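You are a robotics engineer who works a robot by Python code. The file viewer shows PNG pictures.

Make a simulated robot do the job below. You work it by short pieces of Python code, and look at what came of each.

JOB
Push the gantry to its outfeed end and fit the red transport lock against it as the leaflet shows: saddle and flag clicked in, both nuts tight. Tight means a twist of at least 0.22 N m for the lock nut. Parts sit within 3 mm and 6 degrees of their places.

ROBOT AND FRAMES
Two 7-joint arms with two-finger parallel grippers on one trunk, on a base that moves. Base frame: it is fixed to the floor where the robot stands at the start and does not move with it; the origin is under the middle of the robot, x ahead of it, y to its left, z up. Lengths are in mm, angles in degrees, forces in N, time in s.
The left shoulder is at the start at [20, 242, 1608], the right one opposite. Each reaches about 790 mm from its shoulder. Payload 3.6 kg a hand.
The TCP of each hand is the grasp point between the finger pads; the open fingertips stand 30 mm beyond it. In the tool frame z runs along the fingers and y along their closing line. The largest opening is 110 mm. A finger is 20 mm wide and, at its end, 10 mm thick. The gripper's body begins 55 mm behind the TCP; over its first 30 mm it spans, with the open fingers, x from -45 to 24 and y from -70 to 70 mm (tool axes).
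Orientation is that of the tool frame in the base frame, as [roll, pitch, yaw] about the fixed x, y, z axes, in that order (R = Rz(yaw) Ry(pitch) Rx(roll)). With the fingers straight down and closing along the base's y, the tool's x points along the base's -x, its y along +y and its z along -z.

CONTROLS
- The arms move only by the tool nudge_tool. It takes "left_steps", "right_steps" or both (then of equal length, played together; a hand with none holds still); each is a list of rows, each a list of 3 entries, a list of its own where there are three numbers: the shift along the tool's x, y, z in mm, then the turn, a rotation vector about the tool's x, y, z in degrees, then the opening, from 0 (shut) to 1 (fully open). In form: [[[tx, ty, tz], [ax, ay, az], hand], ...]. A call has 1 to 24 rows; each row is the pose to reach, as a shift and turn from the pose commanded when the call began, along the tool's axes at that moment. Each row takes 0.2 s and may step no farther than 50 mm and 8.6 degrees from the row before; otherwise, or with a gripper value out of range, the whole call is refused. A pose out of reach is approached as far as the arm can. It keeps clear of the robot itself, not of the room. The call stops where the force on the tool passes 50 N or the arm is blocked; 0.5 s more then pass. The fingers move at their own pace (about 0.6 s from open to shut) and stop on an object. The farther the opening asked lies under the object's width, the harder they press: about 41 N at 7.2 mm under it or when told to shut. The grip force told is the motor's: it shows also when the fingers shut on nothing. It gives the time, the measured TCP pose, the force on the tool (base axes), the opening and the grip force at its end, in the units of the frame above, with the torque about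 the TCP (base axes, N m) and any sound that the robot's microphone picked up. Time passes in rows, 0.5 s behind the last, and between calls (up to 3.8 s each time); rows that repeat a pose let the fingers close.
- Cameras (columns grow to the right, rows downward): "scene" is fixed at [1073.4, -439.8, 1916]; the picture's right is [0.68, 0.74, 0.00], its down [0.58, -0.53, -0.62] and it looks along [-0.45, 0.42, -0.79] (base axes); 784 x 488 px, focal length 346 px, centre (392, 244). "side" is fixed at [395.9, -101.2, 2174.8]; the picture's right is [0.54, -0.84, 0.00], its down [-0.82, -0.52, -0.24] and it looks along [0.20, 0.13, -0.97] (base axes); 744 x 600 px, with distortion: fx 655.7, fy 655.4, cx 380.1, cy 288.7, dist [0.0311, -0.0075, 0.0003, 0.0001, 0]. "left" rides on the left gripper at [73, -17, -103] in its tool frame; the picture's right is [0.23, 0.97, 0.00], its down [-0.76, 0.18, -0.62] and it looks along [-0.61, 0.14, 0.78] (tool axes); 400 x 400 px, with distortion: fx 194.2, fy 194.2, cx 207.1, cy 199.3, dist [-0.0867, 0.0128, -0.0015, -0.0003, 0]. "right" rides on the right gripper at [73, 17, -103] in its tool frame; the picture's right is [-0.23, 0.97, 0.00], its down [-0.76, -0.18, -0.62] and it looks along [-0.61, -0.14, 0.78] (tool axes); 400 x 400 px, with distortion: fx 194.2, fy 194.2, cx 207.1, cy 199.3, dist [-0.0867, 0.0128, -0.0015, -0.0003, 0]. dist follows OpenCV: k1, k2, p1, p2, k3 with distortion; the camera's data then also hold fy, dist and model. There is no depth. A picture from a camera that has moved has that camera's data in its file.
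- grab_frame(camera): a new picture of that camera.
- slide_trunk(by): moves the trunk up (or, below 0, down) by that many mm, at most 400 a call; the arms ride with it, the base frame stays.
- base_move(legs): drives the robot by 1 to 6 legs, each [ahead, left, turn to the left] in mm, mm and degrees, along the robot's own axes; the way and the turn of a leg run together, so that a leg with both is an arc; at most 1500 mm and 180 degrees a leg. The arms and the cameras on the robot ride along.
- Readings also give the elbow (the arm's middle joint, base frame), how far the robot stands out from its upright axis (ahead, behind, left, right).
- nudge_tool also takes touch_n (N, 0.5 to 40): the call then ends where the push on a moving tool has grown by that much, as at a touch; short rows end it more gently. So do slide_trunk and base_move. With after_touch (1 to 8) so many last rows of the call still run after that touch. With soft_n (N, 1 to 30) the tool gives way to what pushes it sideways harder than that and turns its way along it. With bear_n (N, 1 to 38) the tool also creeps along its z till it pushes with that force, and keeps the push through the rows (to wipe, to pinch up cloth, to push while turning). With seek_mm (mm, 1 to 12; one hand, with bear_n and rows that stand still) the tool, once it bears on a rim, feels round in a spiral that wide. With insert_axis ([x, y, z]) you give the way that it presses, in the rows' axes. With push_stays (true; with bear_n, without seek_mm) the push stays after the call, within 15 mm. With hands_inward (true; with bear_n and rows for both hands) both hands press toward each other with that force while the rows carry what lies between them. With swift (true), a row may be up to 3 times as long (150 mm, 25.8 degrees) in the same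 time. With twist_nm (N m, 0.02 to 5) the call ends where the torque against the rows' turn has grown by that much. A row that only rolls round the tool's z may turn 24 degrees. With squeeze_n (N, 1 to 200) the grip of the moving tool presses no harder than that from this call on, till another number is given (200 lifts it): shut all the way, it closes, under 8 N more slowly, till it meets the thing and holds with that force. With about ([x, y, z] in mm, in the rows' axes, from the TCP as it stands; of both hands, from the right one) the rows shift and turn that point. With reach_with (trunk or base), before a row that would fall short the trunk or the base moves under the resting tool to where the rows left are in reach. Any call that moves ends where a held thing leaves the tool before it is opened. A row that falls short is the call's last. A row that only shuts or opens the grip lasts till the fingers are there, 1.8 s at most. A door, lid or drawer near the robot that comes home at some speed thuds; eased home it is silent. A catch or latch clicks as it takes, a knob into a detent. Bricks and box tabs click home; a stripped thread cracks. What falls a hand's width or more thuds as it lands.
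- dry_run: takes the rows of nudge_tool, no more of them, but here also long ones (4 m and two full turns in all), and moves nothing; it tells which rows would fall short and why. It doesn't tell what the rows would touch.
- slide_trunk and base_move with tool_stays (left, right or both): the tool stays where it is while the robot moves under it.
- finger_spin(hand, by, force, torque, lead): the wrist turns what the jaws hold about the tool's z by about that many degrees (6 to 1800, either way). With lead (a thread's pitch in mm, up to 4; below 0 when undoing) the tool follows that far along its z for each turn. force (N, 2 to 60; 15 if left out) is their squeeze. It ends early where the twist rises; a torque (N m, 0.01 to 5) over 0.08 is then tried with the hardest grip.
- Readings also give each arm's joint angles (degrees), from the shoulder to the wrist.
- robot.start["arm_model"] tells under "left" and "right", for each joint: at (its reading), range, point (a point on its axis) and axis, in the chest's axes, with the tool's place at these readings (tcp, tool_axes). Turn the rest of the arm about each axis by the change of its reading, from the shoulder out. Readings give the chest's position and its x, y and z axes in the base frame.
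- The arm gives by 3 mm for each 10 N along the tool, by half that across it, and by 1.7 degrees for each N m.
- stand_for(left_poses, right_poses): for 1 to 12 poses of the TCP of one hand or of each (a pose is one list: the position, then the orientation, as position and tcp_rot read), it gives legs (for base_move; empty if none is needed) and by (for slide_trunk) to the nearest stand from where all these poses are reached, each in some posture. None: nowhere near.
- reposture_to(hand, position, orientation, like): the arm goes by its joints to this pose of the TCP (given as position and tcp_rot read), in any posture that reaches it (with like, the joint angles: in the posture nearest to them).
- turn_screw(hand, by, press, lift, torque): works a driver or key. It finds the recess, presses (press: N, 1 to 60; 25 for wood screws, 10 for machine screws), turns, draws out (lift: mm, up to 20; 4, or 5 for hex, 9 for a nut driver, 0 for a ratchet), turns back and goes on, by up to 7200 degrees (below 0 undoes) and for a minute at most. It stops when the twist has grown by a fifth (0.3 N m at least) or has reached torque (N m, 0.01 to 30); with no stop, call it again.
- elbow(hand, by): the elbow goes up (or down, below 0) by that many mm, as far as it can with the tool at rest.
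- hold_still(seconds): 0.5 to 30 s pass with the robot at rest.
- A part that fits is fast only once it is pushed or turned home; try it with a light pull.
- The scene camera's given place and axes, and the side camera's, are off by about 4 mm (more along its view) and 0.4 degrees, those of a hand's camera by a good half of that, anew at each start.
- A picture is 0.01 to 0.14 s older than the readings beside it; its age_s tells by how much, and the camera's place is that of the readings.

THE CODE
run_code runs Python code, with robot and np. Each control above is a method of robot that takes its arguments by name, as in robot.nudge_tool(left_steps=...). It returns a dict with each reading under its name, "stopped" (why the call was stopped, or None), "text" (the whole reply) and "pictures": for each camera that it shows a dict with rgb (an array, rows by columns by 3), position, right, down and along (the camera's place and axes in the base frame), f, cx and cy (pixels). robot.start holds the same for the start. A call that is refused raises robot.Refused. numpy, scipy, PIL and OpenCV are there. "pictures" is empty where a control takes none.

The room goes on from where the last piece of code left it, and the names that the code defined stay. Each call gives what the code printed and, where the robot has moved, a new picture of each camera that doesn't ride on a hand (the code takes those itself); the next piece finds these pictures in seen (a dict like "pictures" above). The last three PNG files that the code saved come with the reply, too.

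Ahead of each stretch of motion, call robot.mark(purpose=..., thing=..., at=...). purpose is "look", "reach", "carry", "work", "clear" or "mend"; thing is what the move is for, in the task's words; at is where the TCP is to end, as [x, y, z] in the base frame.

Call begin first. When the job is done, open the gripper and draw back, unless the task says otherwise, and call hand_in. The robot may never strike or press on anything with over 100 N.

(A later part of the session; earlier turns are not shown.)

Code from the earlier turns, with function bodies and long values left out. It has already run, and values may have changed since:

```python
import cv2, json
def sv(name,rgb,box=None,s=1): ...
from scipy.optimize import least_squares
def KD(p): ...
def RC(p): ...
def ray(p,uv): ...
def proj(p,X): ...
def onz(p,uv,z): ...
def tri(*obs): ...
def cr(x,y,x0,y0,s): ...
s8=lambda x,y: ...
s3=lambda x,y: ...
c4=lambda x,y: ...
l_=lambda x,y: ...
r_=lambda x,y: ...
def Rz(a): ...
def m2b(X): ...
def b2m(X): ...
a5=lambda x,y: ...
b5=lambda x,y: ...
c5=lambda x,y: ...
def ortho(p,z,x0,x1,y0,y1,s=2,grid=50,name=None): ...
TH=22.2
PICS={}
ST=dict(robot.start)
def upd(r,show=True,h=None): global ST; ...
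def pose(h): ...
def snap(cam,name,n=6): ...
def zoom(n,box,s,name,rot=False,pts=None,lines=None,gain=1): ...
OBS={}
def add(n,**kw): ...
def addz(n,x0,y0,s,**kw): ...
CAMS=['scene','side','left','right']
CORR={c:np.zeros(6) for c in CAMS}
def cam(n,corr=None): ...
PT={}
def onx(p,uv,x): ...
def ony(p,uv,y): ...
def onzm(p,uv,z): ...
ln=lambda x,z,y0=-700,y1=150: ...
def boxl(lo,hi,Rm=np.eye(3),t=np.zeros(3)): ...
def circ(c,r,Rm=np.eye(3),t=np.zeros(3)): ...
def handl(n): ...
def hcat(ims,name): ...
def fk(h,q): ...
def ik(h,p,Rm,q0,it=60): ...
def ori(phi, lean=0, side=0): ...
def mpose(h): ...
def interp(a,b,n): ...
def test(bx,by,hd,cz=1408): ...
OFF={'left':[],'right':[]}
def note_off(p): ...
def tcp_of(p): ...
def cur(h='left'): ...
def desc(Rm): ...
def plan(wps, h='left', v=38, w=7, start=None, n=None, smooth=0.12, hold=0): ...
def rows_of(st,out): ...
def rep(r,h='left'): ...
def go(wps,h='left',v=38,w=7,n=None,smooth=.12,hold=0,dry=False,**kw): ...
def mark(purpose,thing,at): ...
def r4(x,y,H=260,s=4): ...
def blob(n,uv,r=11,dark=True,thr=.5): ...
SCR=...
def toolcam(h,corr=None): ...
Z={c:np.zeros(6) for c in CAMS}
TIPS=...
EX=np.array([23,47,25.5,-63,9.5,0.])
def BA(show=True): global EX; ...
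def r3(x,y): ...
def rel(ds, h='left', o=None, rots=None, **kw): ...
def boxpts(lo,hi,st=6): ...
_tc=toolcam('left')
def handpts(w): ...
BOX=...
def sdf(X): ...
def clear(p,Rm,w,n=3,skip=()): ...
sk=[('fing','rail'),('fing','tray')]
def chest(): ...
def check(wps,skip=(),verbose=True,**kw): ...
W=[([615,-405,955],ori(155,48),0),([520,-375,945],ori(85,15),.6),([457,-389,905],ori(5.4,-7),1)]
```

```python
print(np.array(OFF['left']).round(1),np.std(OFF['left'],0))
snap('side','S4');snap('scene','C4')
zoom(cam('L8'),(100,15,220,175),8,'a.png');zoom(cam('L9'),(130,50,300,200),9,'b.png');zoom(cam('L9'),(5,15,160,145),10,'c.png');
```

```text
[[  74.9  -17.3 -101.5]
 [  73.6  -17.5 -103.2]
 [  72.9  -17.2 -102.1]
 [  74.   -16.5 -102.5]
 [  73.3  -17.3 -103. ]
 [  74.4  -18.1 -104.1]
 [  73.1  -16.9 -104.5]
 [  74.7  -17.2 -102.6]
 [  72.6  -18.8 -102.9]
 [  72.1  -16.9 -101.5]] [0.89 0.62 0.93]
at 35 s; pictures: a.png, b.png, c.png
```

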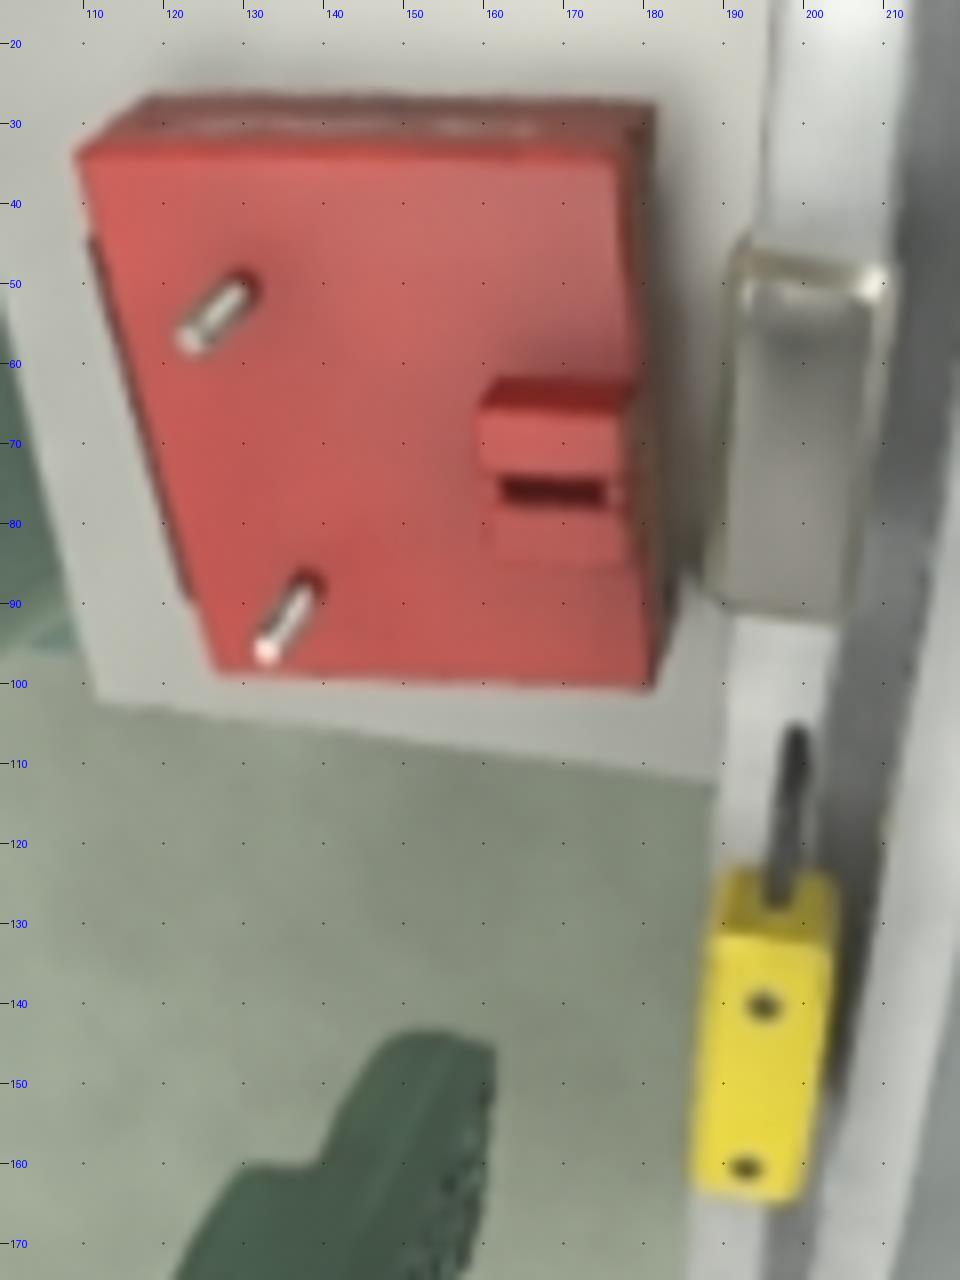

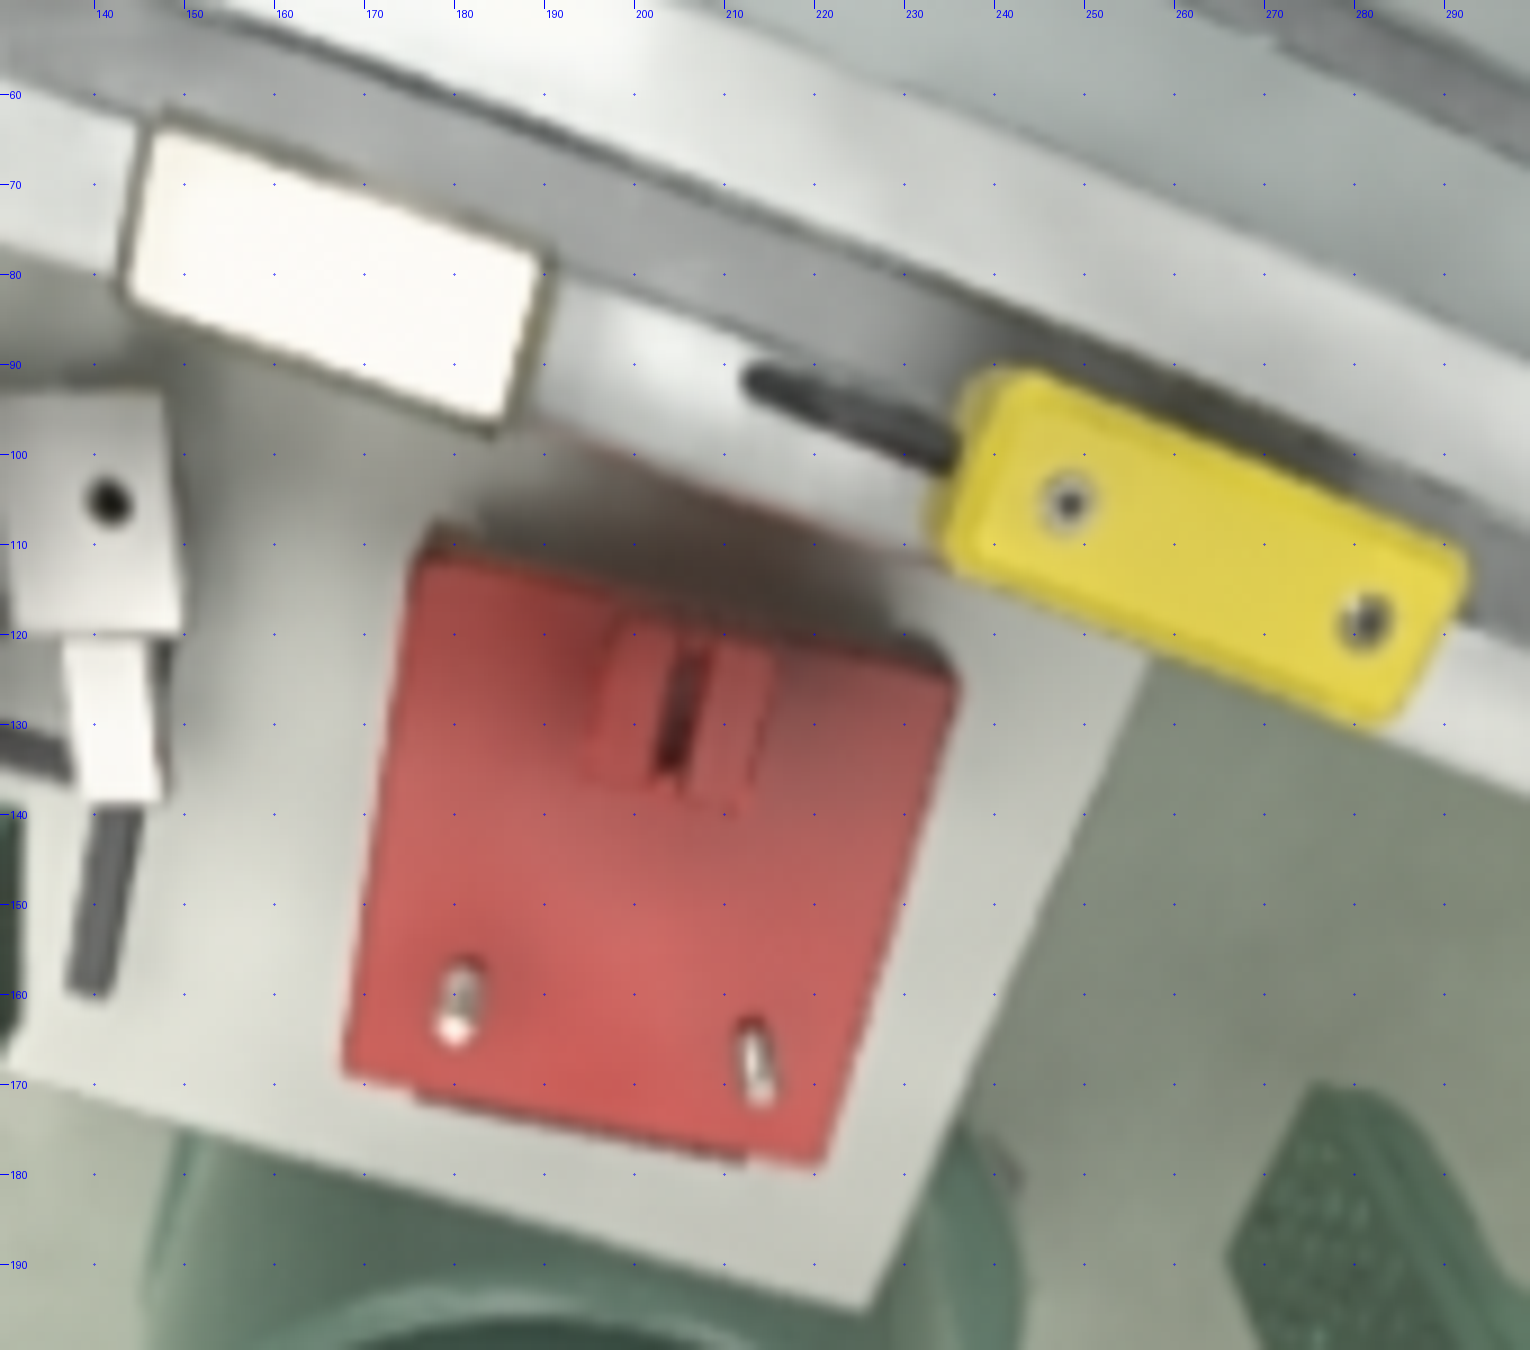

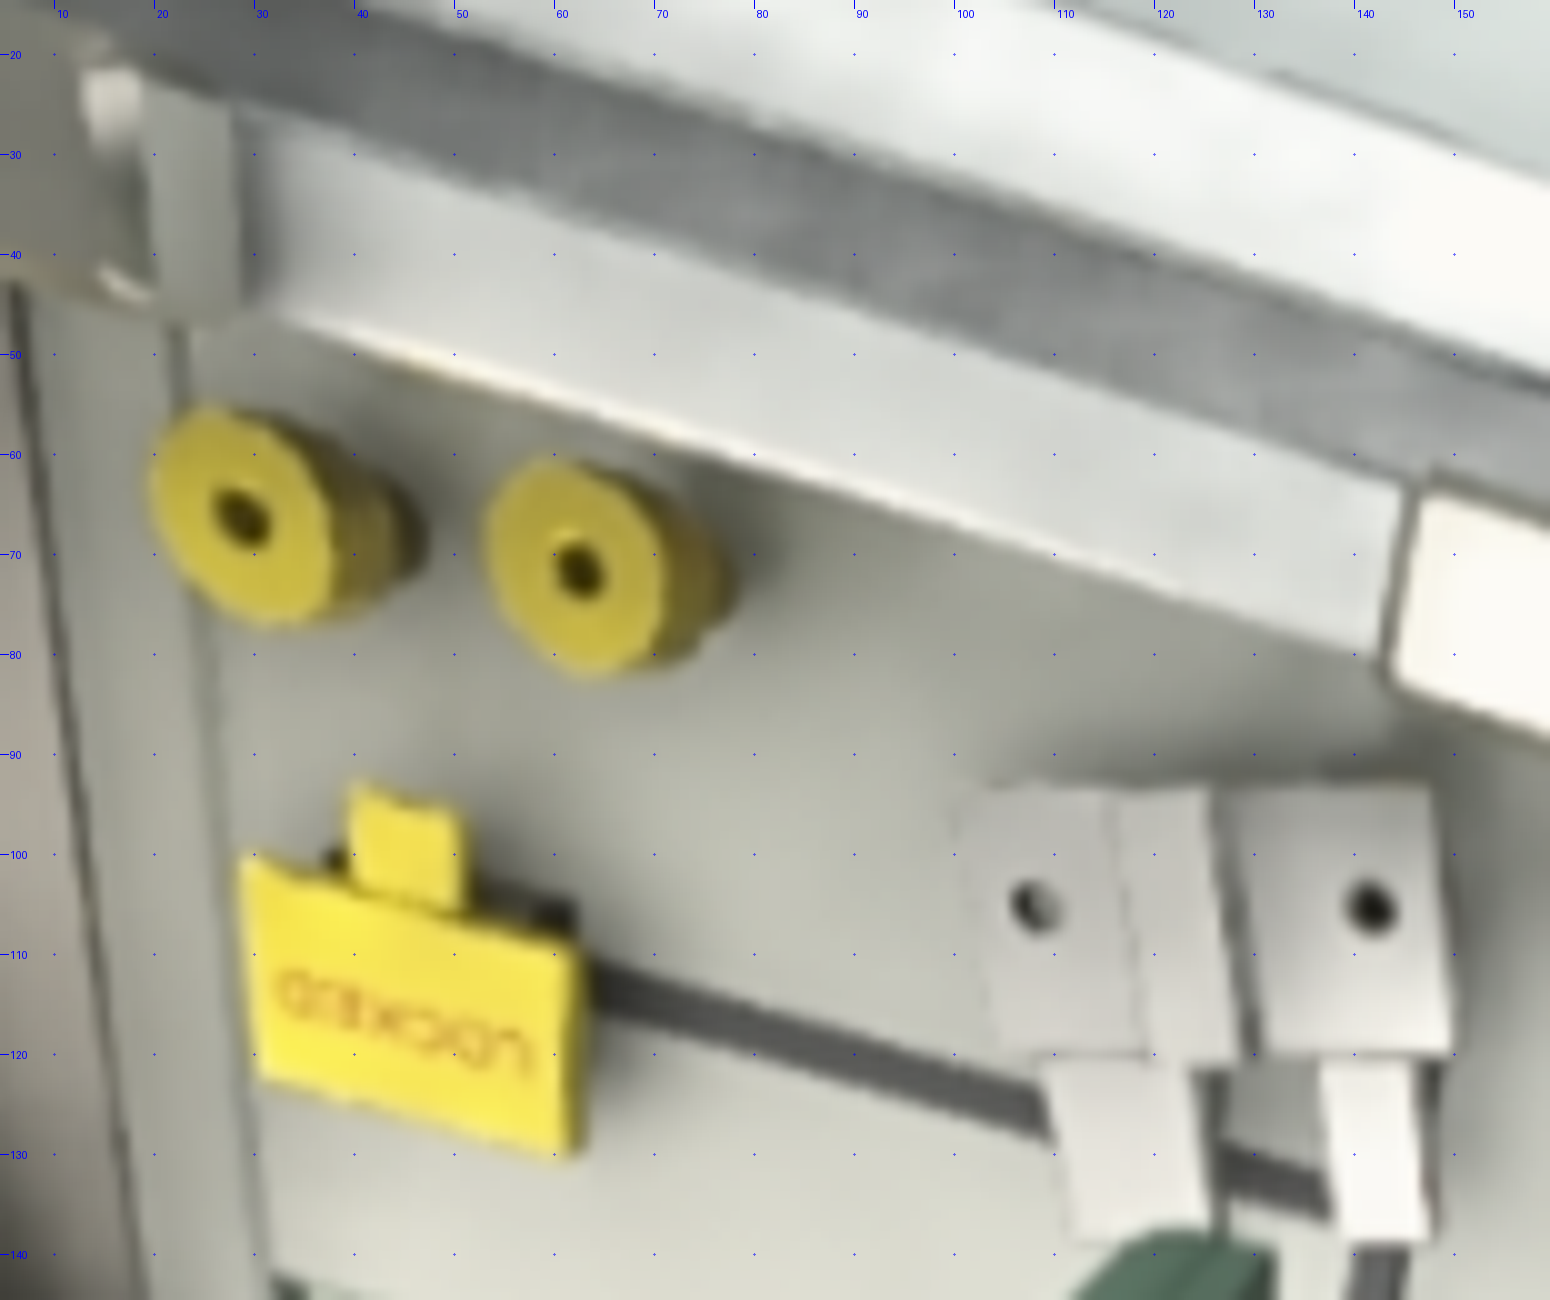

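```python
zoom(cam('L8'),(220,150,360,250),10,'a.png');zoom(cam('S4'),(440,275,585,390),11,'b.png');zoom(cam('L7'),(140,10,300,150),9,'c.png');
```

```text
at 35 s; pictures: a.png, b.png, c.png
```

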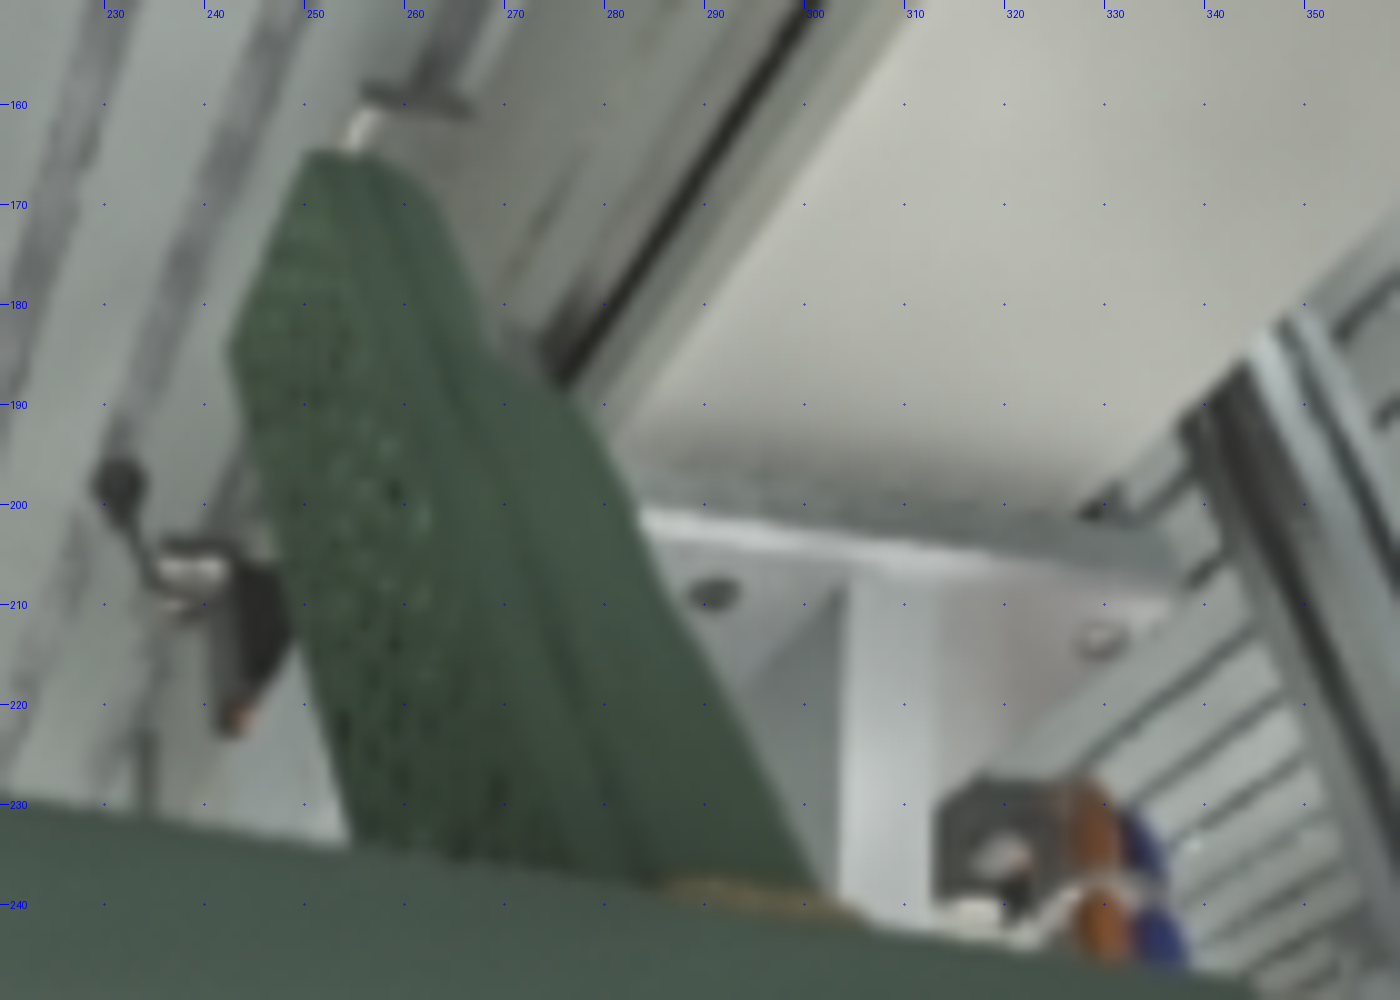

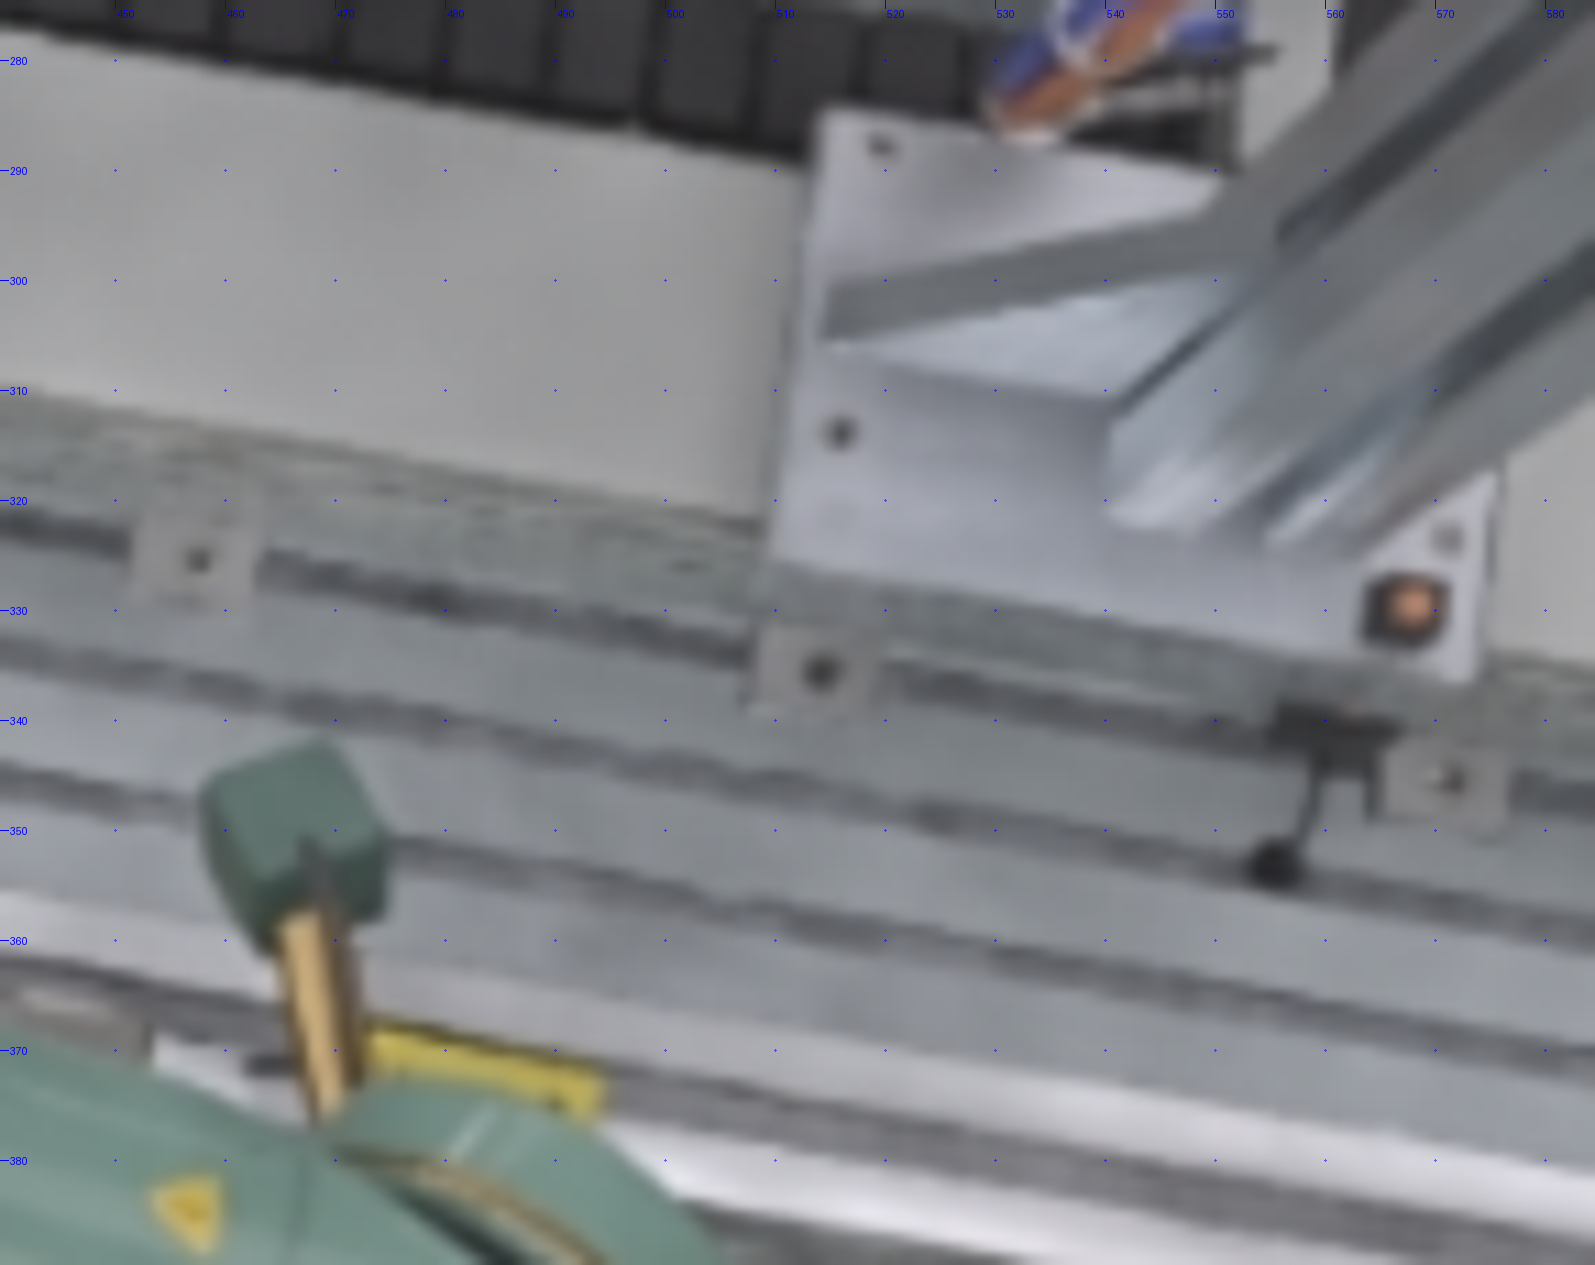

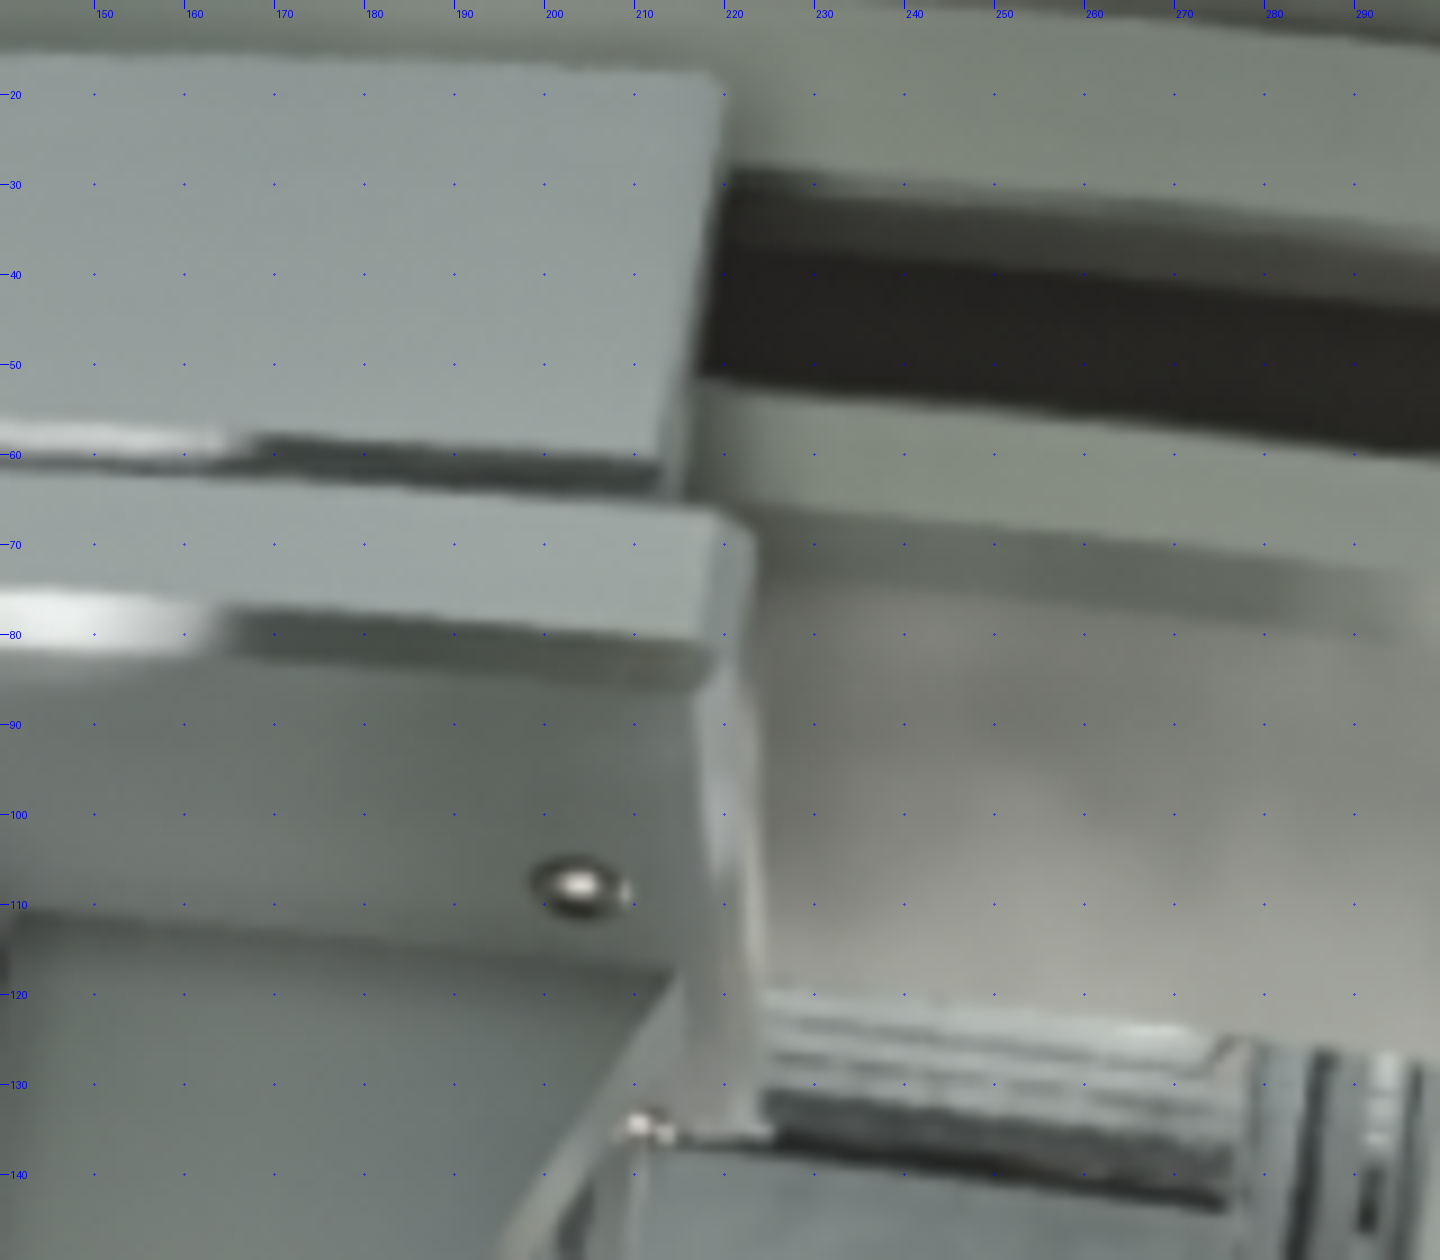

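```python
addz('L8',100,15,8,stud1=(191,338),stud2=(267,651),s_fl=(72,151),s_fr=(217,676),s_br=(653,693),s_bl=(616,156),slot=(553,492),sw2a=(764,1006),sw2b=(746,1168),tray_fr=(95,702),s_fl0=(147,94),la_a=(882,290),la_b=(848,619),la_c=(716,606),la_d=(743,277))
addz('L9',130,50,9,stud1=(454,1029),stud2=(761,1093),s_fl=(341,1078),s_fr=(823,1170),s_br=(962,682),s_bl=(414,552),slot=(681,713),sw2a=(1070,503),sw2b=(1367,623),tray_fr=(868,1313),la_a=(154,122),la_b=(543,260),la_c=(503,426),la_d=(124,297))
addz('L9',5,15,10,nut1=(242,517),nut2=(579,570),hole1=(1038,907),hole2=(1371,908),f_fl=(256,1075),f_fr=(567,1159),f_br=(568,950),f_bl=(240,852),tang=(402,794),c_br=(1431,783),c_fr=(1455,1053),c_bl=(953,790),c_fl=(1000,1053),p1l=(1073,1243),p2l=(1340,1243),p2r=(1432,1241),rib_br=(1208,787),rib_fr=(1240,1067),rib_bl=(1110,788),rib_fl=(1150,1066))
addz('side0',300,300,7,sw2a=(1234,511),sw2b=(1332,529),rib_bl=(708,616),rib_br=(752,613),rib_fl=(720,730),rib_fr=(758,726))
addz('L1',0,100,10,rib_fl=(745,508),rib_fr=(695,542))
addz('L8',220,150,10,Eph1=(714,594),Eph2=(1101,642),led2=(238,718),grom=(120,487))
addz('L8',0,0,4,ft4=(1185,360)); addz('L9',0,0,4,ft4=(1433,72))
addz('S4',440,275,11,Eph1=(840,432),Eph2=(882,146),ft4=(198,560),grom=(1275,865),Eled=(1412,604))
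addz('L7',140,10,9,Eph1=(581,890),Eph2=(645,1127)); add('L7',Eled=r4(1447,606))
for k in ['Eph2','Eled']: del OBS[k]['S2']
TIPS+=[('left',66,-1,1,tuple(cr(498,1044,100,15,8))),('left',66,1,1,tuple(cr(308,147,220,150,10))),('left',66,1,-1,tuple(cr(224,350,220,150,10)))]
DP={}
def cam(n,corr=None,dp=None):
    p=PICS[n] if isinstance(n,str) else n
    c=(corr or CORR)[p['cam']]; R0=RC(p); R1=R0@cv2.Rodrigues(np.radians(c[3:]))[0]; pos=p['position']+R0@c[:3]
    d=dp if dp is not None else (DP.get(n) if isinstance(n,str) else None)
    if d is not None: pos=pos+d[:3]; R1=cv2.Rodrigues(np.radians(d[3:]))[0]@R1
    q=dict(p); q['position']=pos; q['right'],q['down'],q['along']=R1.T; return q
def BA(show=True):
    global EX
    names=[k for k in OBS if len(OBS[k])>1]
    X0=np.array([tri(*[(cam(n),uv) for n,uv in OBS[k].items()])[0] for k in names])
    pics=sorted({n for k in names for n in OBS[k]}); hp=[n for n in pics if PICS[n]['cam'] in SCR]
    idx={n:[i for i,k in enumerate(names) if n in OBS[k]] for n in pics}
    uv={n:np.array([OBS[names[i]][n] for i in idx[n]]) for n in pics}
    sig={'scene':[3,3,6,.3,.3,.3],'side':[3,3,6,.3,.3,.3],'left':[2,2,3,.25,.25,.25],'right':[2,2,3,.25,.25,.25]}
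    tc={h:toolcam(h,Z) for h in SCR}; n0=30+6*len(hp)
    def f(x):
        corr={c:x[6*i:6*i+6] for i,c in enumerate(CAMS)}; e=x[24:30]; X=x[n0:].reshape(-1,3); dp=dict(zip(hp,x[30:n0].reshape(-1,6)))
        r=[corr[c]/sig[c] for c in CAMS]+[[(e[0]-23)/2,(e[5]-1.75)/.5]]+[dp[n]/[.8,.8,.8,.1,.1,.1] for n in hp]
        for h in SCR:
            c=cam(tc[h],corr)
            r.append(((proj(c,[[e[0],y,e[3]] for y in(-e[1],-e[2],e[2],e[1])])-SCR[h])/.3).ravel())
            T=[t for t in TIPS if t[0]==h]
            r.append(((proj(c,[[t[3]*e[4],t[2]*(t[1]/2+e[5]),30] for t in T])-[t[4] for t in T])/.4).ravel())
        for n in pics: r.append(((proj(cam(n,corr,dp.get(n)),X[idx[n]])-uv[n])/.4).ravel())
        return np.concatenate(r)
    s=least_squares(f,np.concatenate([CORR[c] for c in CAMS]+[EX]+[DP.get(n,np.zeros(6)) for n in hp]+[X0.ravel()]),loss='soft_l1',max_nfev=20)
    for i,c in enumerate(CAMS): CORR[c]=s.x[6*i:6*i+6]; print(c,CORR[c])
    EX=s.x[24:30]; print(EX,s.cost)
    DP.update(zip(hp,s.x[30:n0].reshape(-1,6)))
    for n in hp: print(n,b2m(DP[n][:3]),DP[n][3:],b2m(PICS[n]['tcp'])-tcp_of(PICS[n])[0])
    for k,X in zip(names,s.x[n0:].reshape(-1,3)):
        PT[k]=b2m(X)
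        if show is True or (show and k in show): print(k,PT[k].round(1),{n:round(float(np.linalg.norm(proj(cam(n),X)-u)),1) for n,u in OBS[k].items()})
BA()
```

```text
scene [-0.08  0.31  1.97  0.04 -0.12 -0.02]
side [ 1.78  4.66  1.99  0.04 -0.11  0.08]
left [ -21.18    1.67 -209.63   -4.93    5.41    1.76]
right [  4.93   1.91 -30.08  -1.01  -0.96   0.15]
[ 20.8   62.19  36.86 -75.54  11.82  11.85] 14492.992259133289
L1 [ 1.05 -0.45 -3.99] [ 7.91 -0.72  2.73] [ 0.21  0.22 -0.4 ]
L2 [ 4.78 -1.06  0.71] [ 0.02 -3.97  3.3 ] [-0.94  0.15  0.14]
L3 [ 3.34 -0.29  0.88] [ 6.68 -6.3   4.81] [-0.08 -0.45  0.71]
L7 [ 0.51 -0.08  1.96] [ 0.03 -6.32  0.06] [ 0.4  -0.83  1.1 ]
L8 [  0.67 -15.9   -2.34] [-4.28 -3.75 -0.33] [ 1.68  0.8  -0.41]
L9 [134.51  57.16 255.39] [-13.07   3.16   0.13] [1.45 0.5  1.36]
R1 [ 1.   -0.68 -6.47] [-0.35 -0.   -0.19] [ 0.25  0.32 -0.32]
left0 [  1.46  -0.78 -10.59] [-0.18  0.05 -2.38] [ 1.36 -0.62  1.35]
right0 [ 0.62  0.49 -1.57] [-0.01  0.04 -0.01] [-0.97 -0.35 -0.56]
nut1 [ 469.9 -143.2  729.2] {'side0': 1.5, 'left0': 8.5, 'right0': 0.7, 'R1': 0.5, 'L1': 18.8, 'L9': 67.6}
nut2 [ 475.2 -188.5  728.4] {'side0': 1.1, 'left0': 9.2, 'right0': 0.4, 'R1': 0.2, 'L9': 49.4}
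stud1 [ 410.8 -372.3  764.1] {'side0': 1.5, 'scene0': 0.8, 'right0': 0.2, 'R1': 0.1, 'L1': 15.6, 'L8': 28.2, 'L9': 40.8}
stud2 [ 415.  -420.3  766.7] {'side0': 1.9, 'scene0': 0.8, 'right0': 1.1, 'R1': 1.2, 'L8': 15.2, 'L9': 58.3}
hole1 [ 447.8 -248.4  717.2] {'side0': 0.5, 'left0': 14.6, 'right0': 0.8, 'R1': 0.4, 'L1': 5.5, 'L9': 15.9}
hole2 [ 463.2 -295.4  717.1] {'side0': 1.1, 'right0': 1.3, 'L1': 5.9, 'L9': 2.9}
sw1 [ 510.  -143.4  861.1] {'side0': 0.2, 'scene0': 0.1, 'left0': 6.7, 'right0': 2.8}
sw2 [ 509.2 -418.1  862.1] {'side0': 0.7, 'scene0': 0.4, 'left0': 34.5, 'right0': 1.3}
f_fl [ 388.6 -130.8  721.6] {'side0': 2.7, 'R1': 0.6, 'L1': 19.6, 'L9': 57.1}
f_fr [ 389.5 -179.9  718.9] {'side0': 2.1, 'R1': 0.2, 'L1': 11.7, 'L9': 42.9}
f_br [ 421.7 -180.   719.7] {'side0': 1.5, 'R1': 0.3, 'L1': 11.0, 'L9': 41.3}
f_bl [ 420.8 -131.7  719.9] {'side0': 1.6, 'R1': 0.7, 'L1': 18.1, 'L9': 59.0}
slot [ 464.4 -392.1  758.1] {'side0': 1.9, 'R1': 0.2, 'L1': 12.1, 'L8': 10.6, 'L9': 40.5}
s_fl [ 382.3 -355.2  737.6] {'side0': 1.7, 'R1': 0.4, 'L1': 11.7, 'L8': 33.1, 'L9': 40.6}
s_fr [ 392.9 -439.5  741.3] {'side0': 1.4, 'R1': 1.7, 'L8': 13.8, 'L9': 65.4}
s_br [ 480.7 -437.1  742.4] {'side0': 3.8, 'R1': 0.7, 'L8': 3.0, 'L9': 58.4}
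s_bl [ 470.9 -345.7  739.8] {'side0': 0.7, 'R1': 0.7, 'L1': 9.6, 'L8': 25.8, 'L9': 21.9}
p1l [ 399.1 -257.4  717.3] {'side0': 1.3, 'R1': 0.1, 'L1': 4.4, 'L9': 23.4}
p1r [ 404.6 -280.4  717.6] {'side0': 0.6, 'R1': 0.1, 'L1': 2.5}
p2l [ 411.3 -299.6  716.9] {'side0': 0.4, 'R1': 0.2, 'L1': 1.5, 'L9': 19.7}
p2r [ 415.  -313.1  717.2] {'side0': 0.8, 'R1': 0.4, 'L1': 2.0, 'L9': 20.5}
c_bl [ 460.3 -234.8  717.2] {'side0': 0.7, 'R1': 0.2, 'L9': 22.2}
c_br [ 481.3 -300.3  714.3] {'side0': 1.3, 'L9': 10.1}
c_fl [ 425.  -244.5  718.9] {'side0': 0.5, 'R1': 0.4, 'L9': 19.3}
c_fr [ 444.9 -311.4  717.4] {'side0': 0.5, 'R1': 0.0, 'L9': 11.4}
tang [ 436.9 -155.   719.4] {'side0': 2.1, 'R1': 0.4, 'L1': 14.4, 'L9': 50.9}
led [ 619.1 -108.4  909.2] {'side0': 0.8, 'scene0': 0.7, 'left0': 16.8, 'right0': 2.6, 'L2': 26.6, 'L3': 21.1}
led2 [ 611.1 -568.5  856. ] {'side0': 0.7, 'scene0': 0.4, 'L8': 51.3}
endf [ 616.1 -667.6  884. ] {'side0': 0.2, 'scene0': 0.1}
endb [ 686.8 -666.9  882.2] {'side0': 0.5, 'scene0': 0.3}
leaf_tr [456.9 -97.8 820.4] {'side0': 0.2, 'left0': 8.5, 'right0': 3.7, 'scene0': 0.7, 'L1': 20.5}
leaf_tl [453.3 316.5 828.8] {'side0': 0.3, 'left0': 66.9}
leaf_bl [292.8 317.3 717.2] {'side0': 0.4, 'left0': 73.3}
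tray_fr [ 346.8 -471.9  703.7] {'left0': 29.6, 'right0': 0.8, 'scene0': 1.3, 'R1': 1.7, 'L8': 14.9, 'L9': 73.1}
ph1 [636.6  -4.2 892.9] {'left0': 22.4, 'side0': 0.6, 'L2': 4.9}
ft1 [608.9   4.5 806.1] {'left0': 17.1, 'side0': 0.5, 'L2': 23.9, 'L3': 17.7}
ft2 [ 607.6 -120.1  809.2] {'left0': 10.4, 'right0': 2.6, 'side0': 1.3, 'L2': 31.4, 'L3': 14.3}
top_fr [ 623.1 -102.3 1559.6] {'side0': 0.1, 'scene0': 0.1}
top_br [ 679.7 -101.9 1558.8] {'side0': 0.2, 'scene0': 0.1}
top_bl [ 679.1   32.4 1560.3] {'side0': 0.1, 'scene0': 0.1}
top_fl [ 624.2   32.7 1559.7] {'side0': 0.2, 'scene0': 0.1}
s_fl0 [ 381.1 -353.8  703.6] {'R1': 0.8, 'L1': 3.9, 'L8': 26.8}
ft3 [ 602.7 -239.6  808.3] {'L2': 40.7, 'side0': 2.8, 'L3': 22.4}
led0 [611.6 138.3 846.4] {'L2': 53.3, 'side0': 1.0, 'L3': 61.1}
pl_fl [612.1   5.8 887.1] {'L2': 0.3, 'side0': 0.1, 'left0': 21.0}
pl_bl [695.7   7.4 891.1] {'L2': 16.0, 'side0': 1.1, 'L3': 30.5}
gus_toe [652.4   1.1 892.5] {'L2': 9.0, 'left0': 24.3, 'side0': 0.8}
gus_heel [649.5 -54.5 894.9] {'L2': 9.2, 'left0': 20.4}
pl_fr [ 612.4 -124.5  885.6] {'L2': 31.0, 'side0': 1.0}
ph2 [689.7  -4.9 893.7] {'left0': 26.7, 'side0': 0.2}
Eled [ 617.8 -563.6  902.4] {'C2': 0.5, 'S4': 1.2, 'L7': 101.4}
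Eph2 [ 690.8 -461.   892.7] {'L8': 78.6, 'S4': 0.6, 'L7': 6.4}
sw2a [ 512.8 -404.2  865.9] {'L8': 10.8, 'L9': 71.6, 'side0': 1.8}
sw2b [ 513.4 -433.7  867.5] {'L8': 19.8, 'L9': 94.3, 'side0': 2.6}
la_a [ 525.  -308.   853.4] {'L8': 29.0, 'L9': 41.0}
la_b [ 526.3 -352.1  851.8] {'L8': 11.1, 'L9': 40.3}
la_c [ 500.8 -355.4  852.5] {'L8': 12.6, 'L9': 30.9}
la_d [ 500.8 -310.   854. ] {'L8': 29.7, 'L9': 29.8}
rib_br [ 471.6 -274.1  729.8] {'L9': 12.0, 'side0': 1.0}
rib_fr [ 436.5 -283.9  730.2] {'L9': 9.8, 'side0': 0.2, 'L1': 3.0}
rib_bl [ 469.9 -259.7  729.4] {'L9': 15.5, 'side0': 1.8}
rib_fl [ 433.4 -271.3  729.7] {'L9': 13.5, 'side0': 0.4, 'L1': 1.9}
Eph1 [ 636.5 -461.5  889.6] {'L8': 65.2, 'S4': 0.2, 'L7': 18.5}
grom [ 587.8 -567.2  809.1] {'L8': 42.5, 'S4': 0.4}
ft4 [ 338.7 -441.3  705.9] {'L8': 176.7, 'L9': 225.8, 'S4': 138.1}
at 35 s; pictures: none, as the robot has not moved
```

```python
for c in CAMS: CORR[c]=np.zeros(6)
DP.clear(); EX=np.array([23,47,25.5,-63,9.5,1.7])
print(onzm(cam('L9'),OBS['ft4']['L9'],811),onzm(cam('L8'),OBS['ft4']['L8'],811),onzm(cam('S4'),OBS['ft4']['S4'],811))
add('L9',ft5=OBS['ft4'].pop('L9')); addz('S4',440,275,11,ft5=(822,673))
BA()
```

```text
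[ 608.24 -474.78  811.  ] [ 604.94 -356.86  811.  ] [ 612.69 -357.9   811.  ]
scene [ 0.45 -0.14 -0.76 -0.02 -0.04  0.1 ]
side [-0.46  0.34  0.67 -0.11  0.05  0.21]
left [ 1.06  2.02  1.12  0.08  0.31 -0.04]
right [-0.89  0.38 -1.72 -0.09  0.3   0.07]
[ 22.21  46.93  25.87 -63.75   9.71   1.06] 159.02426426679904
L1 [-0.09  0.06  0.52] [-0.17 -0.02 -0.08] [ 0.21  0.22 -0.4 ]
L2 [-0.49  0.01 -0.55] [ 0.01  0.23 -0.05] [-0.94  0.15  0.14]
L3 [-0.5  -0.74 -0.6 ] [-0.05  0.07 -0.07] [-0.08 -0.45  0.71]
L7 [ 0.41 -1.06 -0.58] [-0.02  0.01 -0.05] [ 0.4  -0.83  1.1 ]
L8 [ 0.36  0.42 -0.58] [0.16 0.01 0.15] [ 1.68  0.8  -0.41]
L9 [0.12 1.56 0.29] [-0.11 -0.13  0.  ] [1.45 0.5  1.36]
R1 [ 0.34  0.4  -0.48] [-0.02 -0.02  0.03] [ 0.25  0.32 -0.32]
left0 [ 0.18 -0.03 -0.13] [-0.18 -0.16  0.01] [ 1.36 -0.62  1.35]
right0 [-0.06  0.06  0.31] [ 0.09 -0.01 -0.05] [-0.97 -0.35 -0.56]
nut1 [ 468.4 -147.4  725.6] {'side0': 0.8, 'left0': 0.3, 'right0': 0.5, 'R1': 0.1, 'L1': 0.2, 'L9': 0.3}
nut2 [ 474.1 -191.4  725.6] {'side0': 0.3, 'left0': 0.3, 'right0': 0.4, 'R1': 0.0, 'L9': 0.3}
stud1 [ 411.  -370.1  761.7] {'side0': 0.1, 'scene0': 1.1, 'right0': 0.4, 'R1': 0.4, 'L1': 0.4, 'L8': 1.1, 'L9': 0.9}
stud2 [ 415.3 -417.7  763.4] {'side0': 0.1, 'scene0': 0.3, 'right0': 0.3, 'R1': 0.2, 'L8': 0.2, 'L9': 0.6}
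hole1 [ 446.7 -250.6  715.8] {'side0': 0.5, 'left0': 0.2, 'right0': 0.2, 'R1': 0.2, 'L1': 0.4, 'L9': 0.4}
hole2 [ 460.8 -296.5  715.6] {'side0': 0.3, 'right0': 0.3, 'L1': 0.1, 'L9': 0.6}
sw1 [ 511.2 -144.2  855.9] {'side0': 0.4, 'scene0': 1.0, 'left0': 0.2, 'right0': 0.2}
sw2 [ 509.4 -417.8  857.2] {'side0': 1.0, 'scene0': 0.6, 'left0': 0.1, 'right0': 0.3}
f_fl [ 390.8 -136.3  717.5] {'side0': 0.3, 'R1': 0.4, 'L1': 0.4, 'L9': 0.1}
f_fr [ 391.2 -184.4  717.1] {'side0': 0.4, 'R1': 0.6, 'L1': 0.1, 'L9': 0.5}
f_br [ 422.7 -184.1  717. ] {'side0': 0.1, 'R1': 0.1, 'L1': 0.2, 'L9': 0.3}
f_bl [ 422.2 -136.5  717.3] {'side0': 0.6, 'R1': 0.4, 'L1': 0.3, 'L9': 0.5}
slot [ 463.8 -388.4  755.2] {'side0': 0.7, 'R1': 0.4, 'L1': 0.3, 'L8': 0.0, 'L9': 0.8}
s_fl [ 385.4 -353.9  737. ] {'side0': 0.4, 'R1': 0.4, 'L1': 0.2, 'L8': 0.2, 'L9': 0.5}
s_fr [ 394.6 -437.7  737.8] {'side0': 0.6, 'R1': 0.4, 'L8': 0.2, 'L9': 0.3}
s_br [ 479. -430.  736.] {'side0': 0.7, 'R1': 0.3, 'L8': 0.1, 'L9': 0.7}
s_bl [ 470.3 -344.9  738.2] {'side0': 0.4, 'R1': 0.4, 'L1': 0.3, 'L8': 0.2, 'L9': 0.7}
p1l [ 400.1 -260.   715.7] {'side0': 0.5, 'R1': 0.3, 'L1': 0.3, 'L9': 0.1}
p1r [ 406.2 -282.2  714.9] {'side0': 0.5, 'R1': 0.2, 'L1': 0.4}
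p2l [ 412.2 -299.6  715.2] {'side0': 0.2, 'R1': 0.3, 'L1': 0.3, 'L9': 0.4}
p2r [ 416.  -312.8  715.8] {'side0': 0.2, 'R1': 0.4, 'L1': 0.5, 'L9': 0.3}
c_bl [ 459.7 -236.7  713.9] {'side0': 0.2, 'R1': 0.2, 'L9': 0.8}
c_br [ 479.8 -301.9  726.3] {'side0': 1.1, 'L9': 0.9}
c_fl [ 425.9 -246.5  715.6] {'side0': 0.1, 'R1': 0.2, 'L9': 0.6}
c_fr [ 444.9 -311.   714.3] {'side0': 0.3, 'R1': 0.2, 'L9': 0.5}
tang [ 436.7 -160.3  716.5] {'side0': 0.1, 'R1': 0.5, 'L1': 0.3, 'L9': 0.3}
led [ 621.  -108.1  901.7] {'side0': 0.7, 'scene0': 0.3, 'left0': 0.3, 'right0': 0.8, 'L2': 0.3, 'L3': 0.6}
led2 [ 611.  -569.5  850.6] {'side0': 0.8, 'scene0': 0.1, 'L8': 0.9}
endf [ 618.6 -668.5  888.9] {'side0': 1.6, 'scene0': 0.4}
endb [ 689.2 -667.8  886.9] {'side0': 1.2, 'scene0': 0.7}
leaf_tr [458.4 -99.6 816.8] {'side0': 0.6, 'left0': 0.5, 'right0': 1.1, 'scene0': 0.3, 'L1': 1.1}
leaf_tl [458.  324.2 810.6] {'side0': 0.6, 'left0': 0.7}
leaf_bl [294.  322.7 700.4] {'side0': 0.3, 'left0': 0.1}
tray_fr [ 350.3 -468.   699.3] {'left0': 0.6, 'right0': 0.5, 'scene0': 0.2, 'R1': 0.3, 'L8': 0.4, 'L9': 0.3}
ph1 [637.6  -6.5 888.2] {'left0': 0.3, 'side0': 0.7, 'L2': 0.1}
ft1 [609.3   0.8 807.8] {'left0': 0.8, 'side0': 0.9, 'L2': 0.3, 'L3': 0.2}
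ft2 [ 609.8 -119.9  807.4] {'left0': 0.1, 'right0': 0.7, 'side0': 0.7, 'L2': 0.3, 'L3': 0.2}
top_fr [ 625.7 -101.7 1561. ] {'side0': 0.0, 'scene0': 0.2}
top_br [ 682.3 -101.5 1560.1] {'side0': 0.0, 'scene0': 0.2}
top_bl [ 682.1   33.  1561.2] {'side0': 0.1, 'scene0': 0.1}
top_fl [ 627.1   33.5 1560.7] {'side0': 0.1, 'scene0': 0.2}
s_fl0 [ 384.7 -353.1  703.2] {'R1': 0.2, 'L1': 0.9, 'L8': 0.2}
ft3 [ 607.8 -238.1  807.9] {'L2': 0.2, 'side0': 0.4, 'L3': 0.3}
led0 [615.6 134.8 847.4] {'L2': 0.0, 'side0': 0.6, 'L3': 0.1}
pl_fl [612.8   3.2 884.4] {'L2': 0.2, 'side0': 1.3, 'left0': 0.7}
pl_bl [698.2   4.1 886.2] {'L2': 0.6, 'side0': 0.5, 'L3': 0.4}
gus_toe [653.8  -0.7 887.6] {'L2': 0.1, 'left0': 0.1, 'side0': 0.3}
gus_heel [647.  -54.7 890.2] {'L2': 1.1, 'left0': 0.7}
pl_fr [ 614.5 -125.2  884.2] {'L2': 0.6, 'side0': 0.8}
ph2 [695.1  -5.4 883.2] {'left0': 0.7, 'side0': 0.9}
Eled [ 619.5 -565.1  902.6] {'C2': 0.7, 'S4': 0.5, 'L7': 0.1}
Eph2 [ 693.8 -464.   887.1] {'L8': 0.3, 'S4': 0.9, 'L7': 0.6}
sw2a [ 510.2 -402.   864.5] {'L8': 0.2, 'L9': 0.1, 'side0': 1.0}
sw2b [ 510.1 -430.1  863.3] {'L8': 0.1, 'L9': 0.2, 'side0': 1.1}
la_a [ 513.2 -325.8  854.3] {'L8': 0.3, 'L9': 0.2}
la_b [ 513.3 -357.1  854.8] {'L8': 1.2, 'L9': 0.4}
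la_c [ 500.3 -357.4  855.8] {'L8': 0.3, 'L9': 0.4}
la_d [ 500.5 -326.3  855.8] {'L8': 0.1, 'L9': 0.2}
rib_br [ 472.4 -277.2  737.9] {'L9': 0.8, 'side0': 1.0}
rib_fr [ 437.  -284.3  728.6] {'L9': 0.3, 'side0': 0.2, 'L1': 0.5}
rib_bl [ 468.5 -264.2  736.3] {'L9': 1.0, 'side0': 0.8}
rib_fl [ 433.3 -272.1  728.1] {'L9': 0.2, 'side0': 0.6, 'L1': 0.5}
Eph1 [ 638.5 -463.8  887.1] {'L8': 0.6, 'S4': 0.5, 'L7': 0.1}
grom [ 588.9 -569.8  801.8] {'L8': 0.4, 'S4': 0.2}
ft4 [ 613.8 -361.2  796.4] {'L8': 0.8, 'S4': 0.9}
ft5 [ 613.4 -482.   799.8] {'L9': 1.0, 'S4': 1.3}
at 35 s; pictures: none, as the robot has not moved
```

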